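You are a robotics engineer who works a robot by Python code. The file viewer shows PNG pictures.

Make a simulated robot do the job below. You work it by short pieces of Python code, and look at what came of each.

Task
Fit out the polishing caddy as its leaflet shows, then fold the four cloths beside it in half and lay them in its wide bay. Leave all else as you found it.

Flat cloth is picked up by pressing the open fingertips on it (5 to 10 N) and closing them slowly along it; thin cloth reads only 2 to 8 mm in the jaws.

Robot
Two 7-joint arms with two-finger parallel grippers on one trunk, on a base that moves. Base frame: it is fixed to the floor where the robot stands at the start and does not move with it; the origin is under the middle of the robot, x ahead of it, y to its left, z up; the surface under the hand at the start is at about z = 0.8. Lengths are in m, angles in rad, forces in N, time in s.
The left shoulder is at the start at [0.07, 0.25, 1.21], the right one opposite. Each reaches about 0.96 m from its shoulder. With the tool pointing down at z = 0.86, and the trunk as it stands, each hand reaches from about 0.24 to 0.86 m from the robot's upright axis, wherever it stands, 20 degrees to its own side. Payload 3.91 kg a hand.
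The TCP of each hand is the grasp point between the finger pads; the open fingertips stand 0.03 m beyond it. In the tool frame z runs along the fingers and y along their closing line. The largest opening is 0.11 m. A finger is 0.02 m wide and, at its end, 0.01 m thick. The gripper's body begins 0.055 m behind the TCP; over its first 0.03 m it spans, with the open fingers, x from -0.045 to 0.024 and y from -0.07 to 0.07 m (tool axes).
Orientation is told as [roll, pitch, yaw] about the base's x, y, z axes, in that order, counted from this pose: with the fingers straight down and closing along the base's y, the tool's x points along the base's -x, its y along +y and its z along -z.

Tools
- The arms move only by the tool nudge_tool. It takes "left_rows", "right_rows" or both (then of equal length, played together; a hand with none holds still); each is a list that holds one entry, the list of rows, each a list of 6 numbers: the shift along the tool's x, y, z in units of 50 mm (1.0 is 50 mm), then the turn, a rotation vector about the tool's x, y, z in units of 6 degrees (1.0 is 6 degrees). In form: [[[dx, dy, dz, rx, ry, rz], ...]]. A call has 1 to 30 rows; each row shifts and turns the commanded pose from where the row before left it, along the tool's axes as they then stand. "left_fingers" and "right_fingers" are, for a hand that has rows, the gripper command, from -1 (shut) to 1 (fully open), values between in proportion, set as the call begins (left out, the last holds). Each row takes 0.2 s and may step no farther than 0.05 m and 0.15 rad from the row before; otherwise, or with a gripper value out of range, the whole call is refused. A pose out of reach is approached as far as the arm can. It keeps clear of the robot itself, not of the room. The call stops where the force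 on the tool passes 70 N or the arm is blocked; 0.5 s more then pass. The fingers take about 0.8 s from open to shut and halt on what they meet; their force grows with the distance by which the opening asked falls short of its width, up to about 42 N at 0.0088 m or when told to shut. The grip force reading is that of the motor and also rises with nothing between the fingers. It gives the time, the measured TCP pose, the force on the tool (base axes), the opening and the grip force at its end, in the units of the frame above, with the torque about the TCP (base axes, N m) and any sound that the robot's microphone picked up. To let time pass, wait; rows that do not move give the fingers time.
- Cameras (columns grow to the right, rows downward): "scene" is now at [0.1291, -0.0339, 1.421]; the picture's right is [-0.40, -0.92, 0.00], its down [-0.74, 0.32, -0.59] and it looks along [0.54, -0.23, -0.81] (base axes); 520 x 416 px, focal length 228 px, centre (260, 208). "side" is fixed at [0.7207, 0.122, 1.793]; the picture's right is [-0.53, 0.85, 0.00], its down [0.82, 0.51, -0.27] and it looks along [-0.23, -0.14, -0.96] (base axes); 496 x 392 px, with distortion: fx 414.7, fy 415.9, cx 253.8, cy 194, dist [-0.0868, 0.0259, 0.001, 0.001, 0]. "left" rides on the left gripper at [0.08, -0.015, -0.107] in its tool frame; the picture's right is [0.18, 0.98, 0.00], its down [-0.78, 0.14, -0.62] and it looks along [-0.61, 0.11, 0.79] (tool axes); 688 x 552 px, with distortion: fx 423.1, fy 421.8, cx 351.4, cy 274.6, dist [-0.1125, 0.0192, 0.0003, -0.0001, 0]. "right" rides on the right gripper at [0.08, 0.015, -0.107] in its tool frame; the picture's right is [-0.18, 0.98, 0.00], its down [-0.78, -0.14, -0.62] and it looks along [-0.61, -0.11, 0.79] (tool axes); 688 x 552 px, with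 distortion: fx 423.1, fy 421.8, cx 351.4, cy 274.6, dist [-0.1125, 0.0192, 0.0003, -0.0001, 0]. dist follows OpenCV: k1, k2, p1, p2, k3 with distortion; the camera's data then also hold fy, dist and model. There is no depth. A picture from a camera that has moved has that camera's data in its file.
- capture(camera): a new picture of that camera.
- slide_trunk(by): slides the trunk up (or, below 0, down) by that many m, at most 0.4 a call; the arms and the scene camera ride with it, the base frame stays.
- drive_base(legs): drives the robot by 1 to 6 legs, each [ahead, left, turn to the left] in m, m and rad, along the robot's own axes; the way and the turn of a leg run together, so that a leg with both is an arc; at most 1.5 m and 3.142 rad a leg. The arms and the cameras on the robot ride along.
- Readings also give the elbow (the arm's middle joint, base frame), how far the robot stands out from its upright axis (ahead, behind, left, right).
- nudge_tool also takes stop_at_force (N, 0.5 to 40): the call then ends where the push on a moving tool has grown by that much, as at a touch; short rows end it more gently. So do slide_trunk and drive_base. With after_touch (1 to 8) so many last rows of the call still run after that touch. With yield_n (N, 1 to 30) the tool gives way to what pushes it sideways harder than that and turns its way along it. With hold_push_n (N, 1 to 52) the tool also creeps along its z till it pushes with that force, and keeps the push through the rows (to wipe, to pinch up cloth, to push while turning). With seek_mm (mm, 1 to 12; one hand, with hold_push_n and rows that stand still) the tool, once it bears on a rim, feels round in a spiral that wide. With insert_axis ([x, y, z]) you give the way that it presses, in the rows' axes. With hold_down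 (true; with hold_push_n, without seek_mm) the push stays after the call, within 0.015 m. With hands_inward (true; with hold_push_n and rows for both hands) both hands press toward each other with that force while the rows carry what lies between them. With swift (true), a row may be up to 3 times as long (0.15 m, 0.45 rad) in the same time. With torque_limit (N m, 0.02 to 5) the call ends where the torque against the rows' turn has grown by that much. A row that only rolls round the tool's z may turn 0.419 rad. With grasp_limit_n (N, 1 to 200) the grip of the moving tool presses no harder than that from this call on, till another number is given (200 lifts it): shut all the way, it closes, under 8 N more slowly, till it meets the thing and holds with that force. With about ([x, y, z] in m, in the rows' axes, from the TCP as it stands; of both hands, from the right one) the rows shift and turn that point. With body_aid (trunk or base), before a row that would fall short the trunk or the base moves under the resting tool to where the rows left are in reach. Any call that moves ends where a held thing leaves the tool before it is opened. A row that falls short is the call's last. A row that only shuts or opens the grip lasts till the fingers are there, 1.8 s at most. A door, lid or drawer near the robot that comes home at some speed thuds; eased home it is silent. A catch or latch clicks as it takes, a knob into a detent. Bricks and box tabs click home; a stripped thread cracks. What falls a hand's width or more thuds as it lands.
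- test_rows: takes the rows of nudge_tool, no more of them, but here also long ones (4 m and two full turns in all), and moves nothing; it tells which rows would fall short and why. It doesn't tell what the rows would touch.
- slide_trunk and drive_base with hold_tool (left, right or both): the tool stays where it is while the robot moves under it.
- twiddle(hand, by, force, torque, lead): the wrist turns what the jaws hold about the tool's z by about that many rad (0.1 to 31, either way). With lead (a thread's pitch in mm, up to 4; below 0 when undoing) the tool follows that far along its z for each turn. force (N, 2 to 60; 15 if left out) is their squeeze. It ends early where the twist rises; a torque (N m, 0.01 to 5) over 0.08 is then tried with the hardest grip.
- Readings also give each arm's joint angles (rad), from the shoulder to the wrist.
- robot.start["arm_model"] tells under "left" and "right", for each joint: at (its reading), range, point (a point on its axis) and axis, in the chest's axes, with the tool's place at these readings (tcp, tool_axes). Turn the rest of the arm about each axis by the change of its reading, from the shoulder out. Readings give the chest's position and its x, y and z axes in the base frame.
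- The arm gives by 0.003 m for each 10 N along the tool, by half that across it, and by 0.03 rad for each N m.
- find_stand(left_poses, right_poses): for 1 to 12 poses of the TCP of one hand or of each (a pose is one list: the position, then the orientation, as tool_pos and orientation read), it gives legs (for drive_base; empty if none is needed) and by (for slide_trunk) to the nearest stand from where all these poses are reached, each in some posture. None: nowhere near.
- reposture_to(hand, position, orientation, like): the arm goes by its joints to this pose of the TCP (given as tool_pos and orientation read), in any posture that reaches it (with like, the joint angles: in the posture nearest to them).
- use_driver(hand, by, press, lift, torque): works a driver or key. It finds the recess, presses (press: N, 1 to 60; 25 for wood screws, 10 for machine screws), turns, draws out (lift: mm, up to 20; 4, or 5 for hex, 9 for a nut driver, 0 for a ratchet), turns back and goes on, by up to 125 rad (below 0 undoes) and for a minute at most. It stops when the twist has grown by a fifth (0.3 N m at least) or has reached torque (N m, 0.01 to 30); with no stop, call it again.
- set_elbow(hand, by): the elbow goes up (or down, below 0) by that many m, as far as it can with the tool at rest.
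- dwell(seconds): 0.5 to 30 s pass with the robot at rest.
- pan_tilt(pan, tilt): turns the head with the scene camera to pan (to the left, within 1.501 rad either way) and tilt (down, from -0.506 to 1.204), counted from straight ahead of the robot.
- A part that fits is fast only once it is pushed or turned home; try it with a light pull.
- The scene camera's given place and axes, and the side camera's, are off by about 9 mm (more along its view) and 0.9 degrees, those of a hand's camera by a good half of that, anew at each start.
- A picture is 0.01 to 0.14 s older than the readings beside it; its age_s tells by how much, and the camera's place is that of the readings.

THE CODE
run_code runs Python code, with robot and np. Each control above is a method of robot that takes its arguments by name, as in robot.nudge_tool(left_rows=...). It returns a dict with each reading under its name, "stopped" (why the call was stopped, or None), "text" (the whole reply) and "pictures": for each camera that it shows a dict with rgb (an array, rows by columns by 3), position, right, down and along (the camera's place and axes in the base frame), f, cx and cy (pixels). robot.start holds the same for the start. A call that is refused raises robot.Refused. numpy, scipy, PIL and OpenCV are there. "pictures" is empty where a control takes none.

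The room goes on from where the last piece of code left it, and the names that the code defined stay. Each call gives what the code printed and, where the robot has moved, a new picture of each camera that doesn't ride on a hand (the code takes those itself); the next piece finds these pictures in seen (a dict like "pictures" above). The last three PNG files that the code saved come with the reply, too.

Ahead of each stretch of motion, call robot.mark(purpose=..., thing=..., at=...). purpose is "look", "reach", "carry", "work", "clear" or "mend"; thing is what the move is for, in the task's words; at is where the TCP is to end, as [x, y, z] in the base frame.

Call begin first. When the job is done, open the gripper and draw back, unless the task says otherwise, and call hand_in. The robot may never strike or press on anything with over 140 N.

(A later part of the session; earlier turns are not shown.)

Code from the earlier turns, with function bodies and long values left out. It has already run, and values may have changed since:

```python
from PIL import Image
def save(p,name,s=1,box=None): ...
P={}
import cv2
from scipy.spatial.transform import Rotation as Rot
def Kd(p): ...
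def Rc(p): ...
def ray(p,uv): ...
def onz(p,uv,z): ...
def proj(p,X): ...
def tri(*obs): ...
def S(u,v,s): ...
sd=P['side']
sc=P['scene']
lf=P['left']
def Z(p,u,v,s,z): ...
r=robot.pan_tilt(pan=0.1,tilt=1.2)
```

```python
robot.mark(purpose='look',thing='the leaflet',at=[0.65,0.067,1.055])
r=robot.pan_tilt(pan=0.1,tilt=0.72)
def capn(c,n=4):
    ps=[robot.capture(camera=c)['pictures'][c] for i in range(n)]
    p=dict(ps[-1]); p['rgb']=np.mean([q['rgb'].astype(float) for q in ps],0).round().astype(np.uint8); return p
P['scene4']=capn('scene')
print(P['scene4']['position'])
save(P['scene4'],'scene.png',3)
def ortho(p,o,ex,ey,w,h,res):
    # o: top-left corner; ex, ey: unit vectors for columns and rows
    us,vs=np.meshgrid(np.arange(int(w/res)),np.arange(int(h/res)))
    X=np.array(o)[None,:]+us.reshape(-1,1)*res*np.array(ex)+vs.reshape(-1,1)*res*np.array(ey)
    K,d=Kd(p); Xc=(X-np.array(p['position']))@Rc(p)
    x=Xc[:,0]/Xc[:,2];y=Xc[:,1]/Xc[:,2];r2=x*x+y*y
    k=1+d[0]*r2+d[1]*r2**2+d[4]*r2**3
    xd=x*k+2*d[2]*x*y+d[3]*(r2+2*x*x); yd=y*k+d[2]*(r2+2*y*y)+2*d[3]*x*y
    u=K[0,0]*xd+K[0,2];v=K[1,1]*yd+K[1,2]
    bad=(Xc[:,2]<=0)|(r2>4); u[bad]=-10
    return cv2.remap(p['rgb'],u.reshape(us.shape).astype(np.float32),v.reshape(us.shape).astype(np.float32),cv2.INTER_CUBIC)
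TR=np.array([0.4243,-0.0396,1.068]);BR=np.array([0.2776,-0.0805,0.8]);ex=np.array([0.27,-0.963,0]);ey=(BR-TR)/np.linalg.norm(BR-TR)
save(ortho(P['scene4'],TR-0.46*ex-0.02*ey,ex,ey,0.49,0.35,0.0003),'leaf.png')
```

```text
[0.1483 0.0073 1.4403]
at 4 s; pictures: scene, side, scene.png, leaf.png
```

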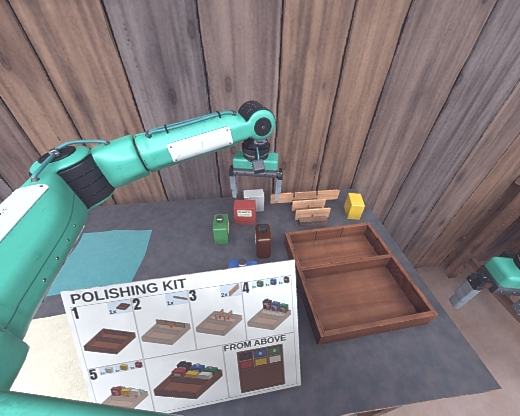

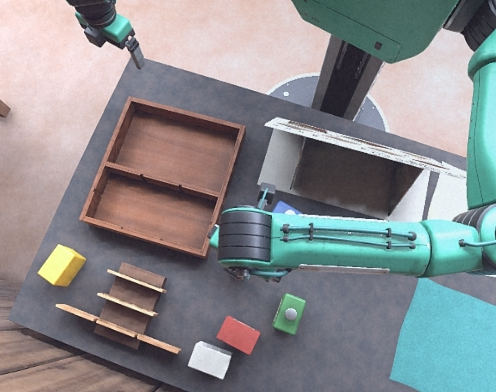

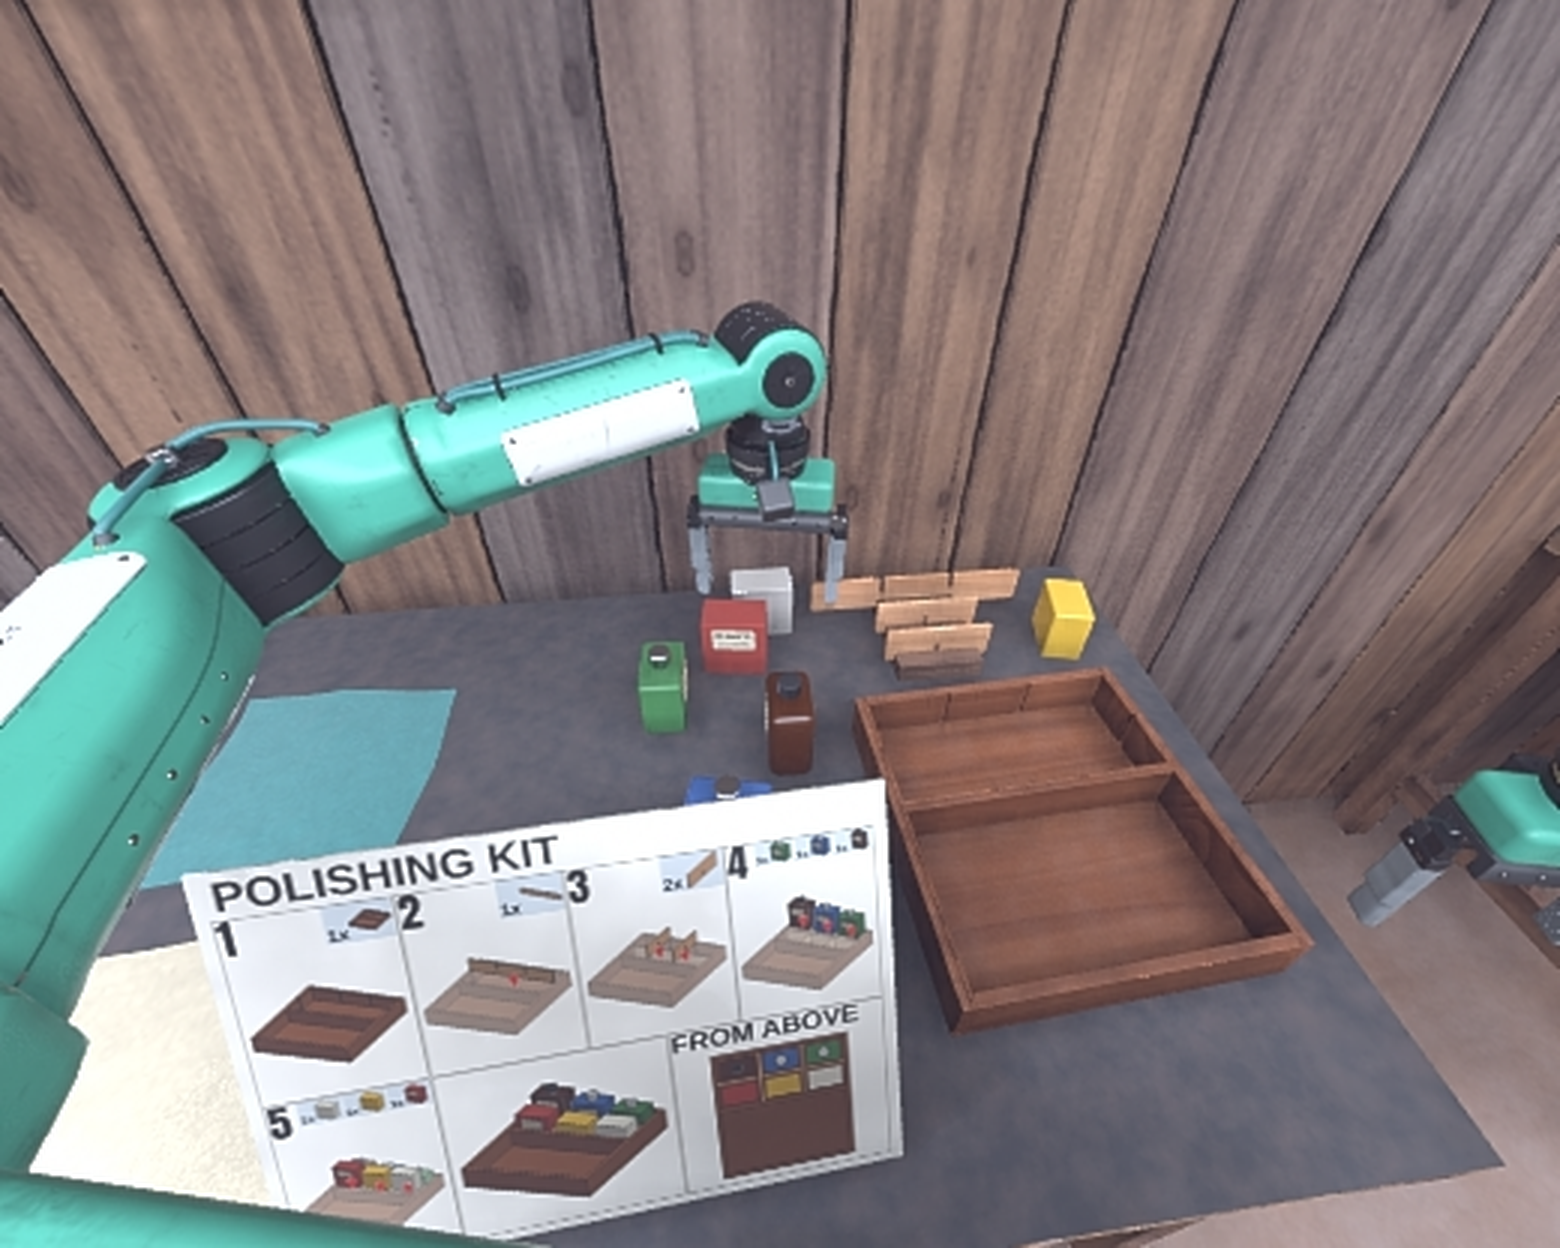

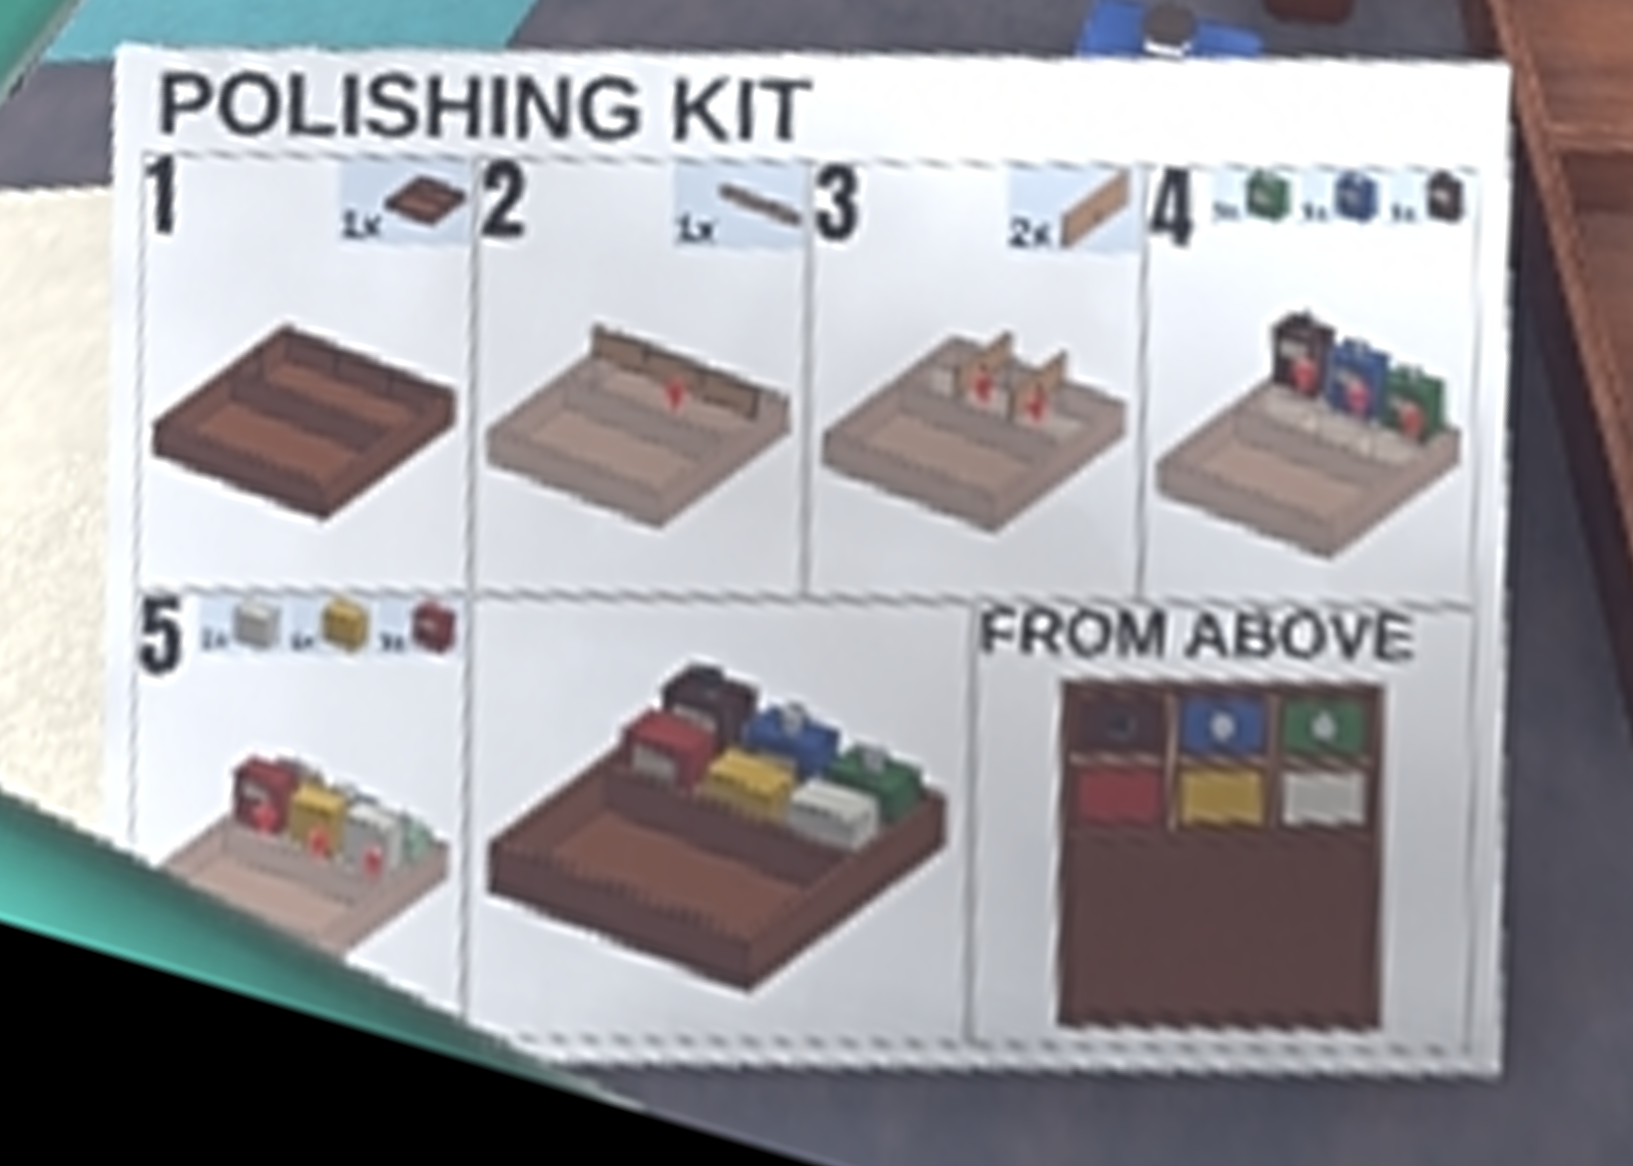

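```python
P['side']=capn('side',6); sd=P['side']; P['left']=capn('left'); lf=P['left']; P['right']=capn('right')
for n,a in [('L',(1125,250)),('bl',(1160,262)),('br',(1243,298)),('R',(1290,318))]:
    v=ray(sd,S(*a,3.5)); print(n,[(x,round(0.122+v[1]/v[0]*(x-0.7207),3)) for x in (-0.1,-0.05,0,0.05,0.1)])
save(sd,'a.png',8,(250,10,420,150))
TH=0.223; N=np.array([np.cos(TH),np.sin(TH),0]); Lv=np.array([-np.sin(TH),np.cos(TH),0]); UP=np.array([0,0,1.])
def W(n,l,z): return n*N+l*Lv+z*UP
def T(X): X=np.array(X); return np.stack([X@N,X@Lv,X[...,2]],-1)
from PIL import ImageDraw
def top(p,z,n0,n1,l0,l1,res,name=None,grid=0.05):
    im=Image.fromarray(ortho(p,W(n1,l1,z),-Lv,-N,l1-l0,n1-n0,res)); d=ImageDraw.Draw(im)
    if grid:
        for n in np.arange(np.ceil(n0/grid)*grid,n1,grid):
            for l in np.arange(np.ceil(l0/grid)*grid,l1,grid):
                u=(l1-l)/res;v=(n1-n)/res; d.line([u-4,v,u+4,v],fill=(255,255,0)); d.line([u,v-4,u,v+4],fill=(255,255,0))
            d.text((2,(n1-n)/res-5),'%.2f'%n,fill=(255,255,255))
        for l in np.arange(np.ceil(l0/grid)*grid,l1,grid): d.text(((l1-l)/res-12,2),'%.2f'%l,fill=(255,255,255))
    if name: im.save(name)
    return im
top(sd,0.86,0.15,1.0,-0.65,0.15,0.0006,'b.png')
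save(lf,'c.png',5,(0,0,300,360))
```

```text
L [(-0.1, np.float64(-0.101)), (-0.05, np.float64(-0.087)), (0, np.float64(-0.074)), (0.05, np.float64(-0.06)), (0.1, np.float64(-0.047))]
bl [(-0.1, np.float64(-0.062)), (-0.05, np.float64(-0.051)), (0, np.float64(-0.04)), (0.05, np.float64(-0.029)), (0.1, np.float64(-0.017))]
br [(-0.1, np.float64(0.03)), (-0.05, np.float64(0.035)), (0, np.float64(0.041)), (0.05, np.float64(0.047)), (0.1, np.float64(0.052))]
R [(-0.1, np.float64(0.08)), (-0.05, np.float64(0.083)), (0, np.float64(0.085)), (0.05, np.float64(0.088)), (0.1, np.float64(0.09))]
at 4 s; pictures: a.png, b.png, c.png
```

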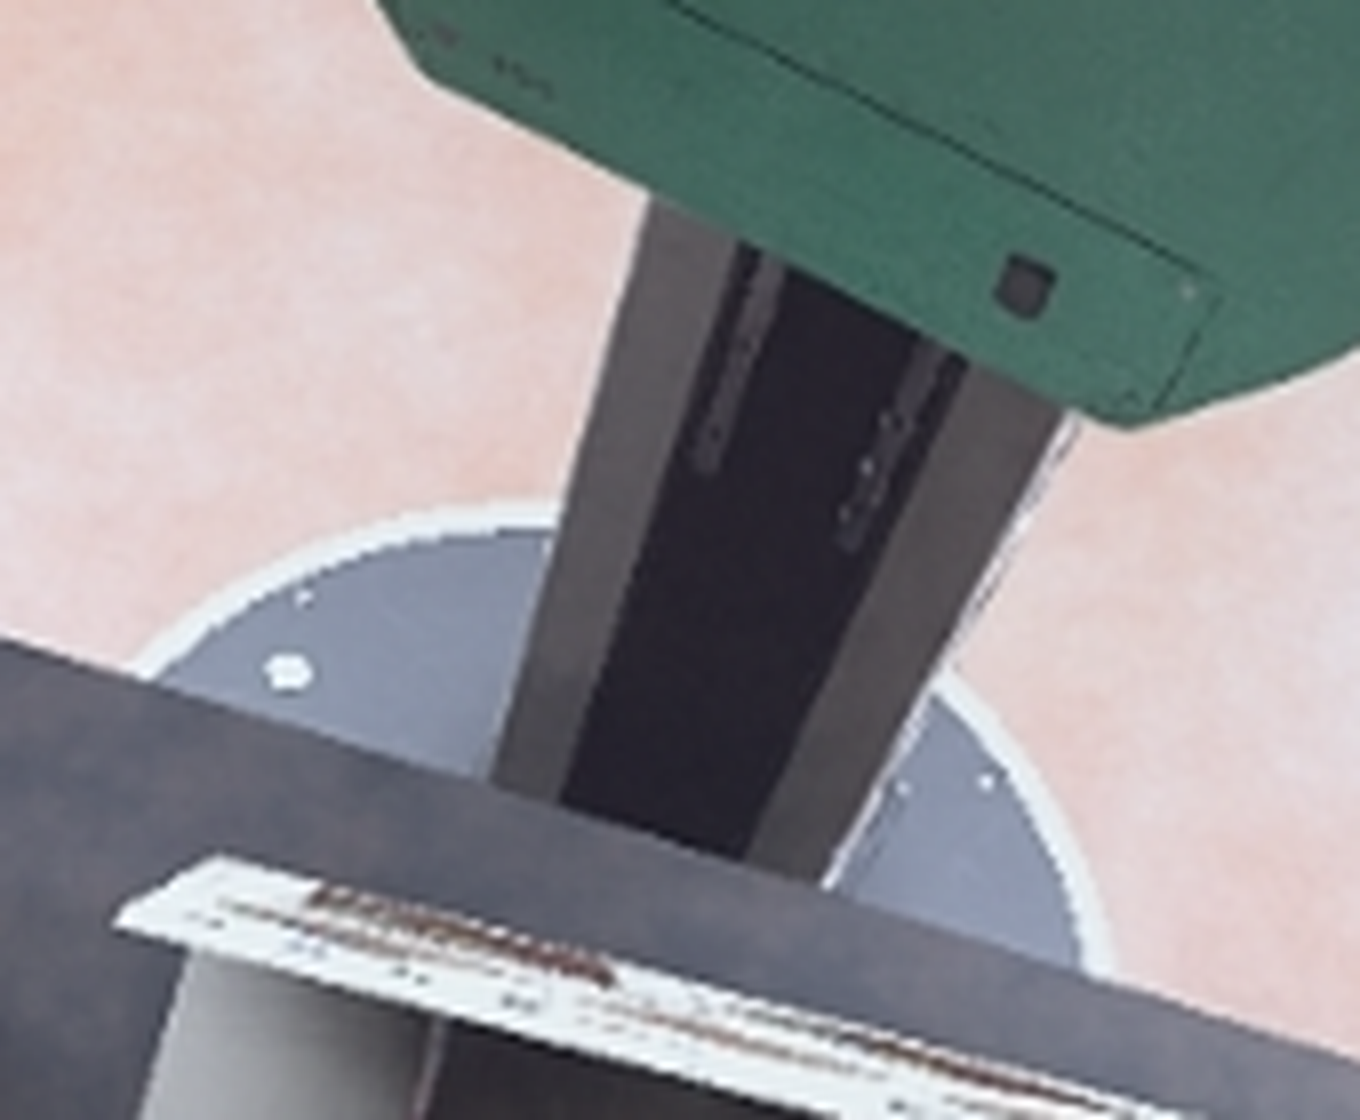

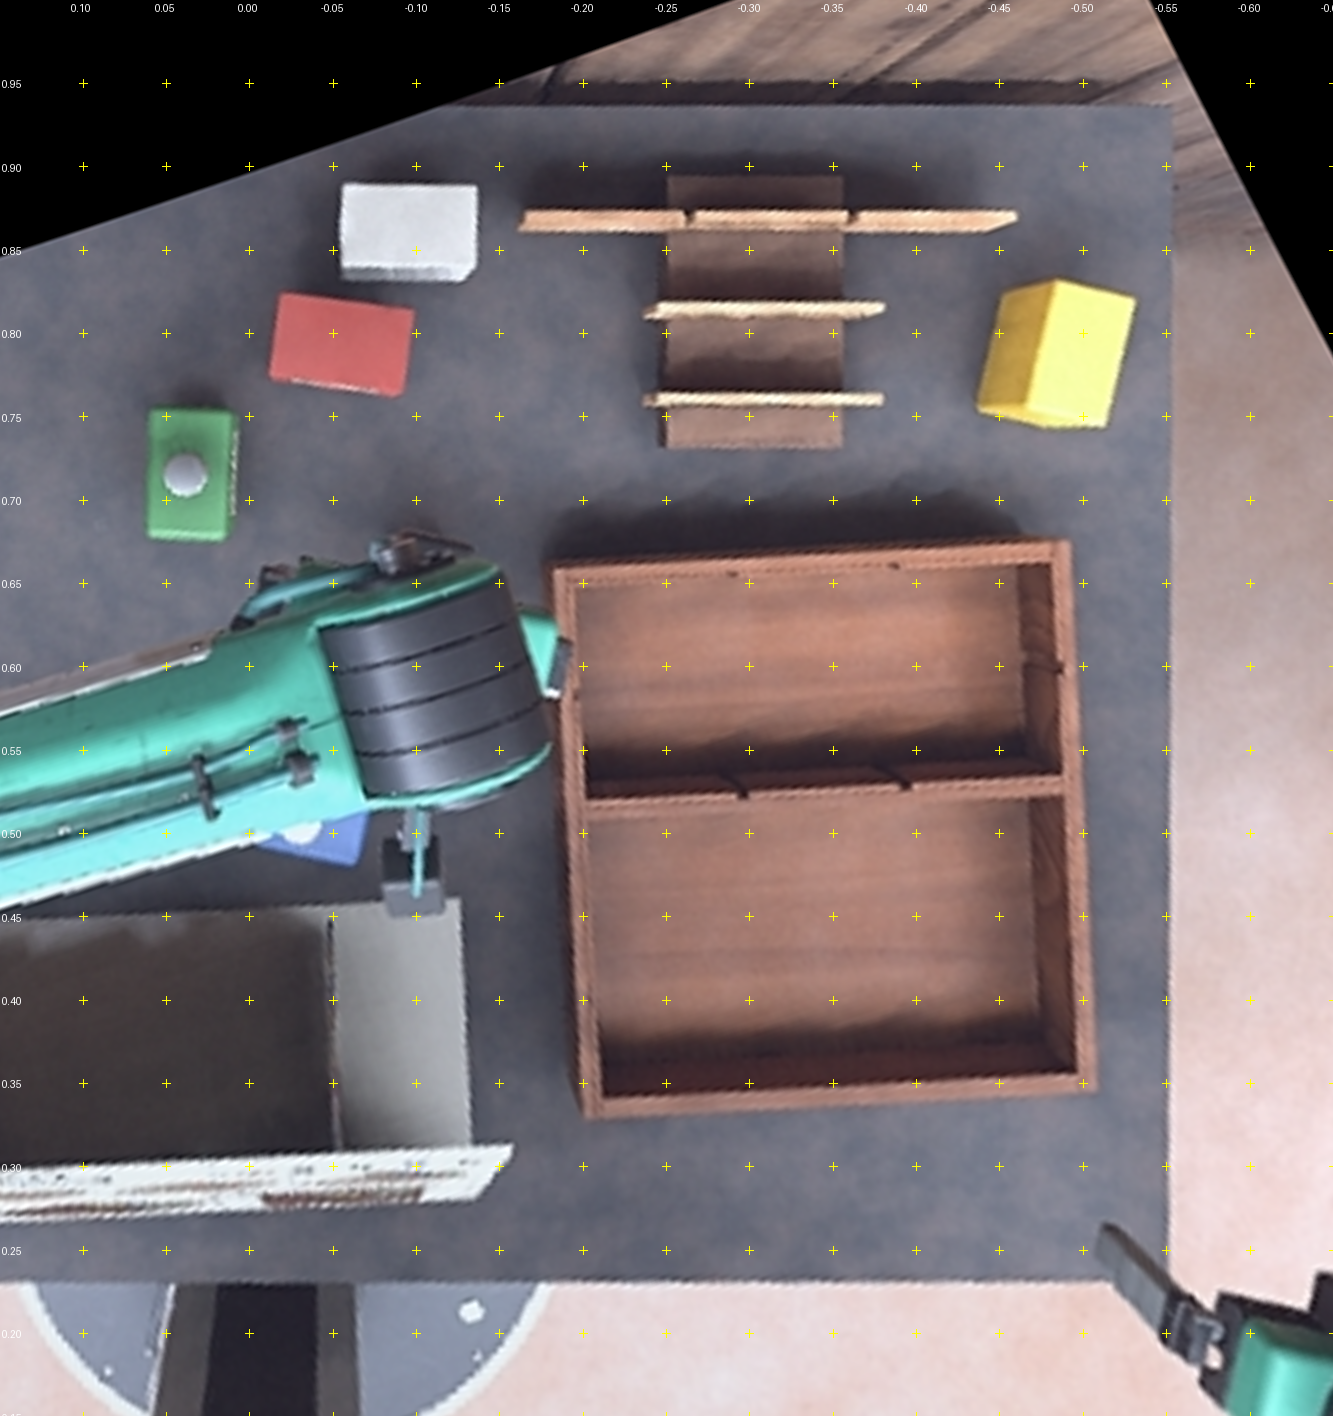

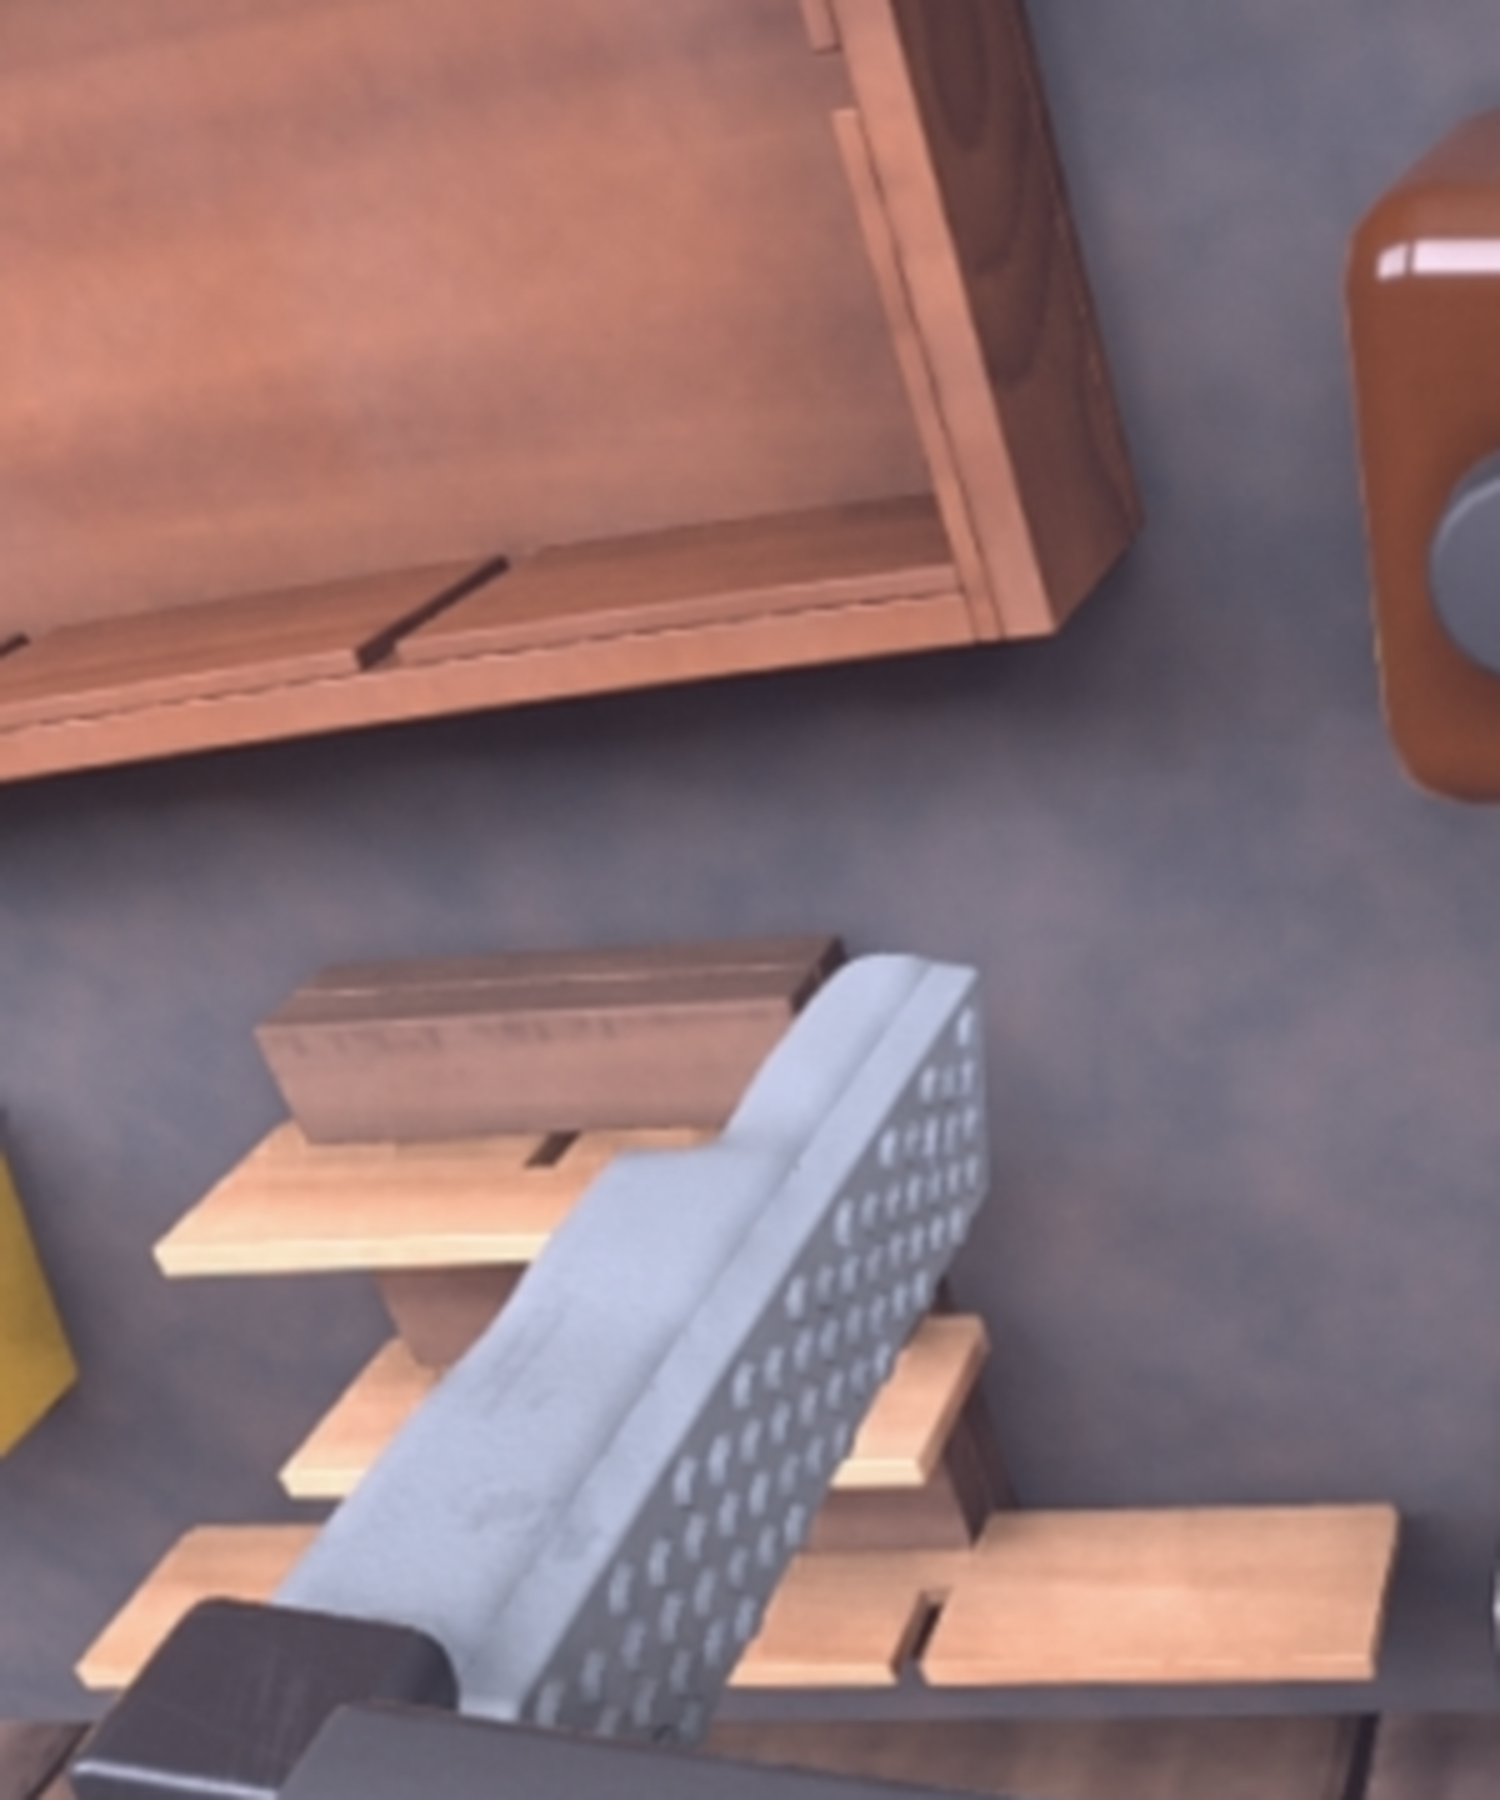

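```python
rt=P['right']
print('wall foot',T(Z(rt,400,618,2,0)),T(Z(rt,675,527,2,0)))
s4=P['scene4']
print('wall foot s4',T(Z(s4,1250,803,3,0)),T(Z(s4,1330,798,3,0)))
for z in (0,0.3,0.6): print('leg',T(Z(s4,1190,1222,3,z)),T(Z(s4,1100,1245,3,z)))
save(s4,'a.png',8,(320,360,520,416))
AM=robot.start['arm_model']
R0=np.diag([-1.,1,-1])
def RO(o): return Rot.from_euler('xyz',o).as_matrix()@R0
def OR(R): return Rot.from_matrix(R@R0).as_euler('xyz')
def fk(h,q,chest=None):
    m=AM[h];R=np.eye(3);t=np.zeros(3);pts=[]
    for i in range(7):
        a=np.array(m['axis'][i]);a=a/np.linalg.norm(a);p=np.array(m['point'][i]);pts.append(R@p+t)
        Ri=Rot.from_rotvec(a*(q[i]-m['at'][i])).as_matrix()
        t=t+R@(p-Ri@p);R=R@Ri
    pos=R@np.array(m['tcp'])+t;Rt=R@np.array(m['tool_axes']).T;pts=np.array(pts)
    if chest is not None:
        cp,cR=chest;pos=cR@pos+cp;Rt=cR@Rt;pts=pts@cR.T+cp
    return pos,Rt,pts
def chest(r): return np.array(r['chest position']),np.array(r['chest axes']).T
from scipy.optimize import least_squares
def ik(h,pos,R,q0,ch,ez=None):
    rg=np.array(AM[h]['range'])
    def f(q):
        p,Rt,pts=fk(h,q,ch)
        return np.r_[(p-pos)*10,Rot.from_matrix(Rt@R.T).as_rotvec()*2,(q-q0)*0.01,0 if ez is None else (pts[3][2]-ez)*0.3]
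    s=least_squares(f,np.clip(q0,rg[:,0]+.011,rg[:,1]-.011),bounds=(rg[:,0]+.01,rg[:,1]-.01))
    p,Rt,pts=fk(h,s.x,ch); return s.x,np.linalg.norm(p-pos),pts
st=r
for h in('left','right'):
    p,Rt,_=fk(h,st[h+'_joint angles'],chest(st)); print(p,st[h+'_tool_pos'],OR(Rt))
ch=(W(0.10,-0.02,1.21),Rot.from_euler('z',0.30).as_matrix())
q=np.array(st['right_joint angles'])
for n,(a,b,z,yaw) in [('long',(.868,-.312,.88,-1.35)),('slot',(.6,-.34,.87,-1.29)),('s1',(.76,-.31,.88,-1.35)),('s1 in',(.6,-.39,.87,.28)),('s2 in',(.6,-.29,.87,.28)),('green',(.715,.033,.89,.22)),('g in',(.64,-.44,.89,-1.29)),('blue',(.54,-.02,.89,-1.5)),('white',(.86,-.093,.89,.22)),('w in',(.57,-.44,.89,.28)),('yellow',(.78,-.5,.89,-1.5))]:
    q,e,pts=ik('right',W(a,b,z),RO([0,0,yaw]),q,ch,1.22); print(n,q.round(2),round(e,4),T(pts[3]))
```

```text
wall foot [ 0.9433 -1.4044  0.    ] [ 0.952  -0.8571  0.    ]
wall foot s4 [ 0.9671 -1.2861  0.    ] [ 0.9558 -1.4911  0.    ]
leg [ 0.2529 -0.6956  0.    ] [ 0.2447 -0.54    0.    ]
leg [ 0.2307 -0.5561  0.3   ] [ 0.2242 -0.4329  0.3   ]
leg [ 0.2085 -0.4165  0.6   ] [ 0.2037 -0.3257  0.6   ]
[0.6465 0.0688 1.0576] [0.6502, 0.0672, 1.055] [0.0004 0.0029 0.0025]
[ 0.3984 -0.4358  1.0141] [0.4017, -0.4371, 1.0118] [-0.0078  0.0013 -0.0046]
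long [ 1.55  0.58 -2.    0.97 -1.32  1.2  -1.14] 0.0 [ 0.5442 -0.4387  1.198 ]
slot [ 1.67  1.14 -2.12  2.01 -1.74  1.13 -0.66] 0.0 [ 0.3942 -0.6037  1.2193]
s1 [ 1.63  0.82 -2.04  1.49 -1.49  1.15 -0.85] 0.0 [ 0.4926 -0.5185  1.2194]
s1 in [ 1.7   1.24 -2.16  1.97 -1.72  1.13 -2.37] 0.0 [ 0.36   -0.6225  1.2201]
s2 in [ 1.65  1.03 -2.11  2.02 -1.74  1.13 -2.1 ] 0.0 [ 0.4309 -0.5783  1.2201]
green [ 1.61  0.18 -1.98  1.37 -1.45  1.18 -1.9 ] 0.0 [ 0.5845 -0.2849  1.2186]
g in [ 1.7   1.26 -2.08  1.82 -1.63  1.19 -1.  ] 0.0 [ 0.3519 -0.6263  1.22  ]
blue [ 1.61  0.37 -1.98  2.   -1.71  1.19  0.31] 0.0 [ 0.5726 -0.3619  1.219 ]
white [ 1.59  0.22 -2.08  0.92 -1.22  1.19 -2.44] 0.0 [ 0.5833 -0.3017  1.2112]
w in [ 1.79  1.41 -2.19  2.02 -1.72  1.2  -2.49] 0.0 [ 0.2956 -0.6473  1.218 ]
yellow [ 1.65  0.99 -2.08  1.22 -1.36  1.17 -1.16] 0.0 [ 0.4438 -0.5678  1.2202]
at 4 s; pictures: a.png
```

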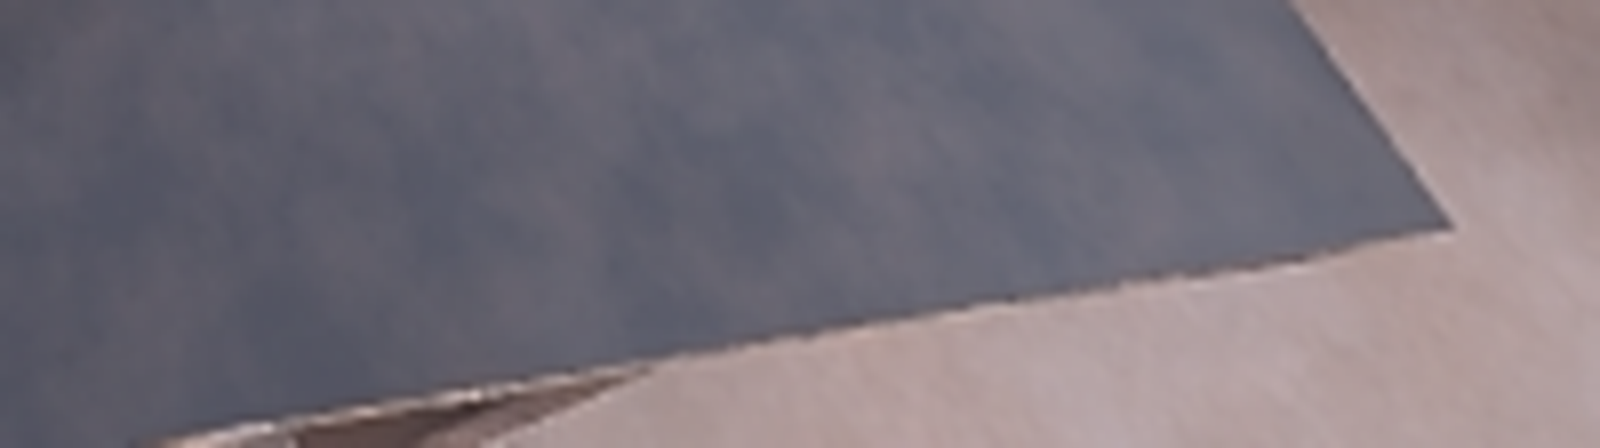

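```python
LOG=[]
def rep(r,h=None):
    global st
    st=r
    s=''
    for k in (['left','right'] if h is None else [h]):
        s+='%s T=%s o=%s F=%s M=%s gap=%.4f gf=%.1f q=%s el=%s\n'%(k,T(r[k+'_tool_pos']),np.array(r[k+'_orientation']),r[k+'_contact_force'],r[k+'_moment'],r[k+'_finger_gap'],r[k+'_grasp_force'],np.round(r[k+'_joint angles'],2),T(r[k+'_elbow']).round(2))
    known=('clock','left_','right_','trunk travel','robot x','stands out','chest ','head pan')
    extra=[l for l in r['text'].split('\n') if not l.startswith(known)]
    print(s+'t=%s stopped=%s base=%s chest z=%.3f'%(r['clock'],r['stopped'],r['robot x, y, heading'],r['chest position'][2]),extra)
    return r
def shot(c,name,n=3):
    p=capn(c,n); p['st']={k:v for k,v in st.items() if k not in('pictures','text')}; p['cam']=c; P[name]=p; return p
for k in ('left','right'): P[k]['st']={a:b for a,b in st.items() if a not in('pictures','text')}; P[k]['cam']=k
robot.mark(purpose='reach',thing='the long divider',at=[0.613,-0.296,1.012])
r=rep(robot.drive_base(legs=[[0.099,-0.015,0.304]]))
save(shot('right','r1'),'a.png',2); save(shot('left','l1'),'b.png',2); save(shot('scene','s5'),'c.png',3); shot('side','d1');
```

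```text
left T=[0.7418 0.0938 1.0542] o=[0.002 0.009 0.3  ] F=[0.2, 0.0, -0.4] M=[0.0, 0.03, -0.01] gap=0.1098 gf=0.1 q=[ 1.53  0.37 -1.41  1.44  1.52 -1.71  1.06] el=[0.52 0.39 1.2 ]
right T=[ 0.5323 -0.4273  1.0116] o=[-0.007  0.007  0.293] F=[0.2, 0.0, -0.2] M=[0.02, 0.01, 0.0] gap=0.1098 gf=0.0 q=[ 0.39  1.52 -0.38  2.23 -1.61  1.61 -2.46] el=[ 0.24 -0.66  1.19]
t=6.2 stopped=None base=[0.1034, 0.0031, 0.3] chest z=1.210 []
at 6 s; pictures: scene, side, a.png, b.png, c.png
```

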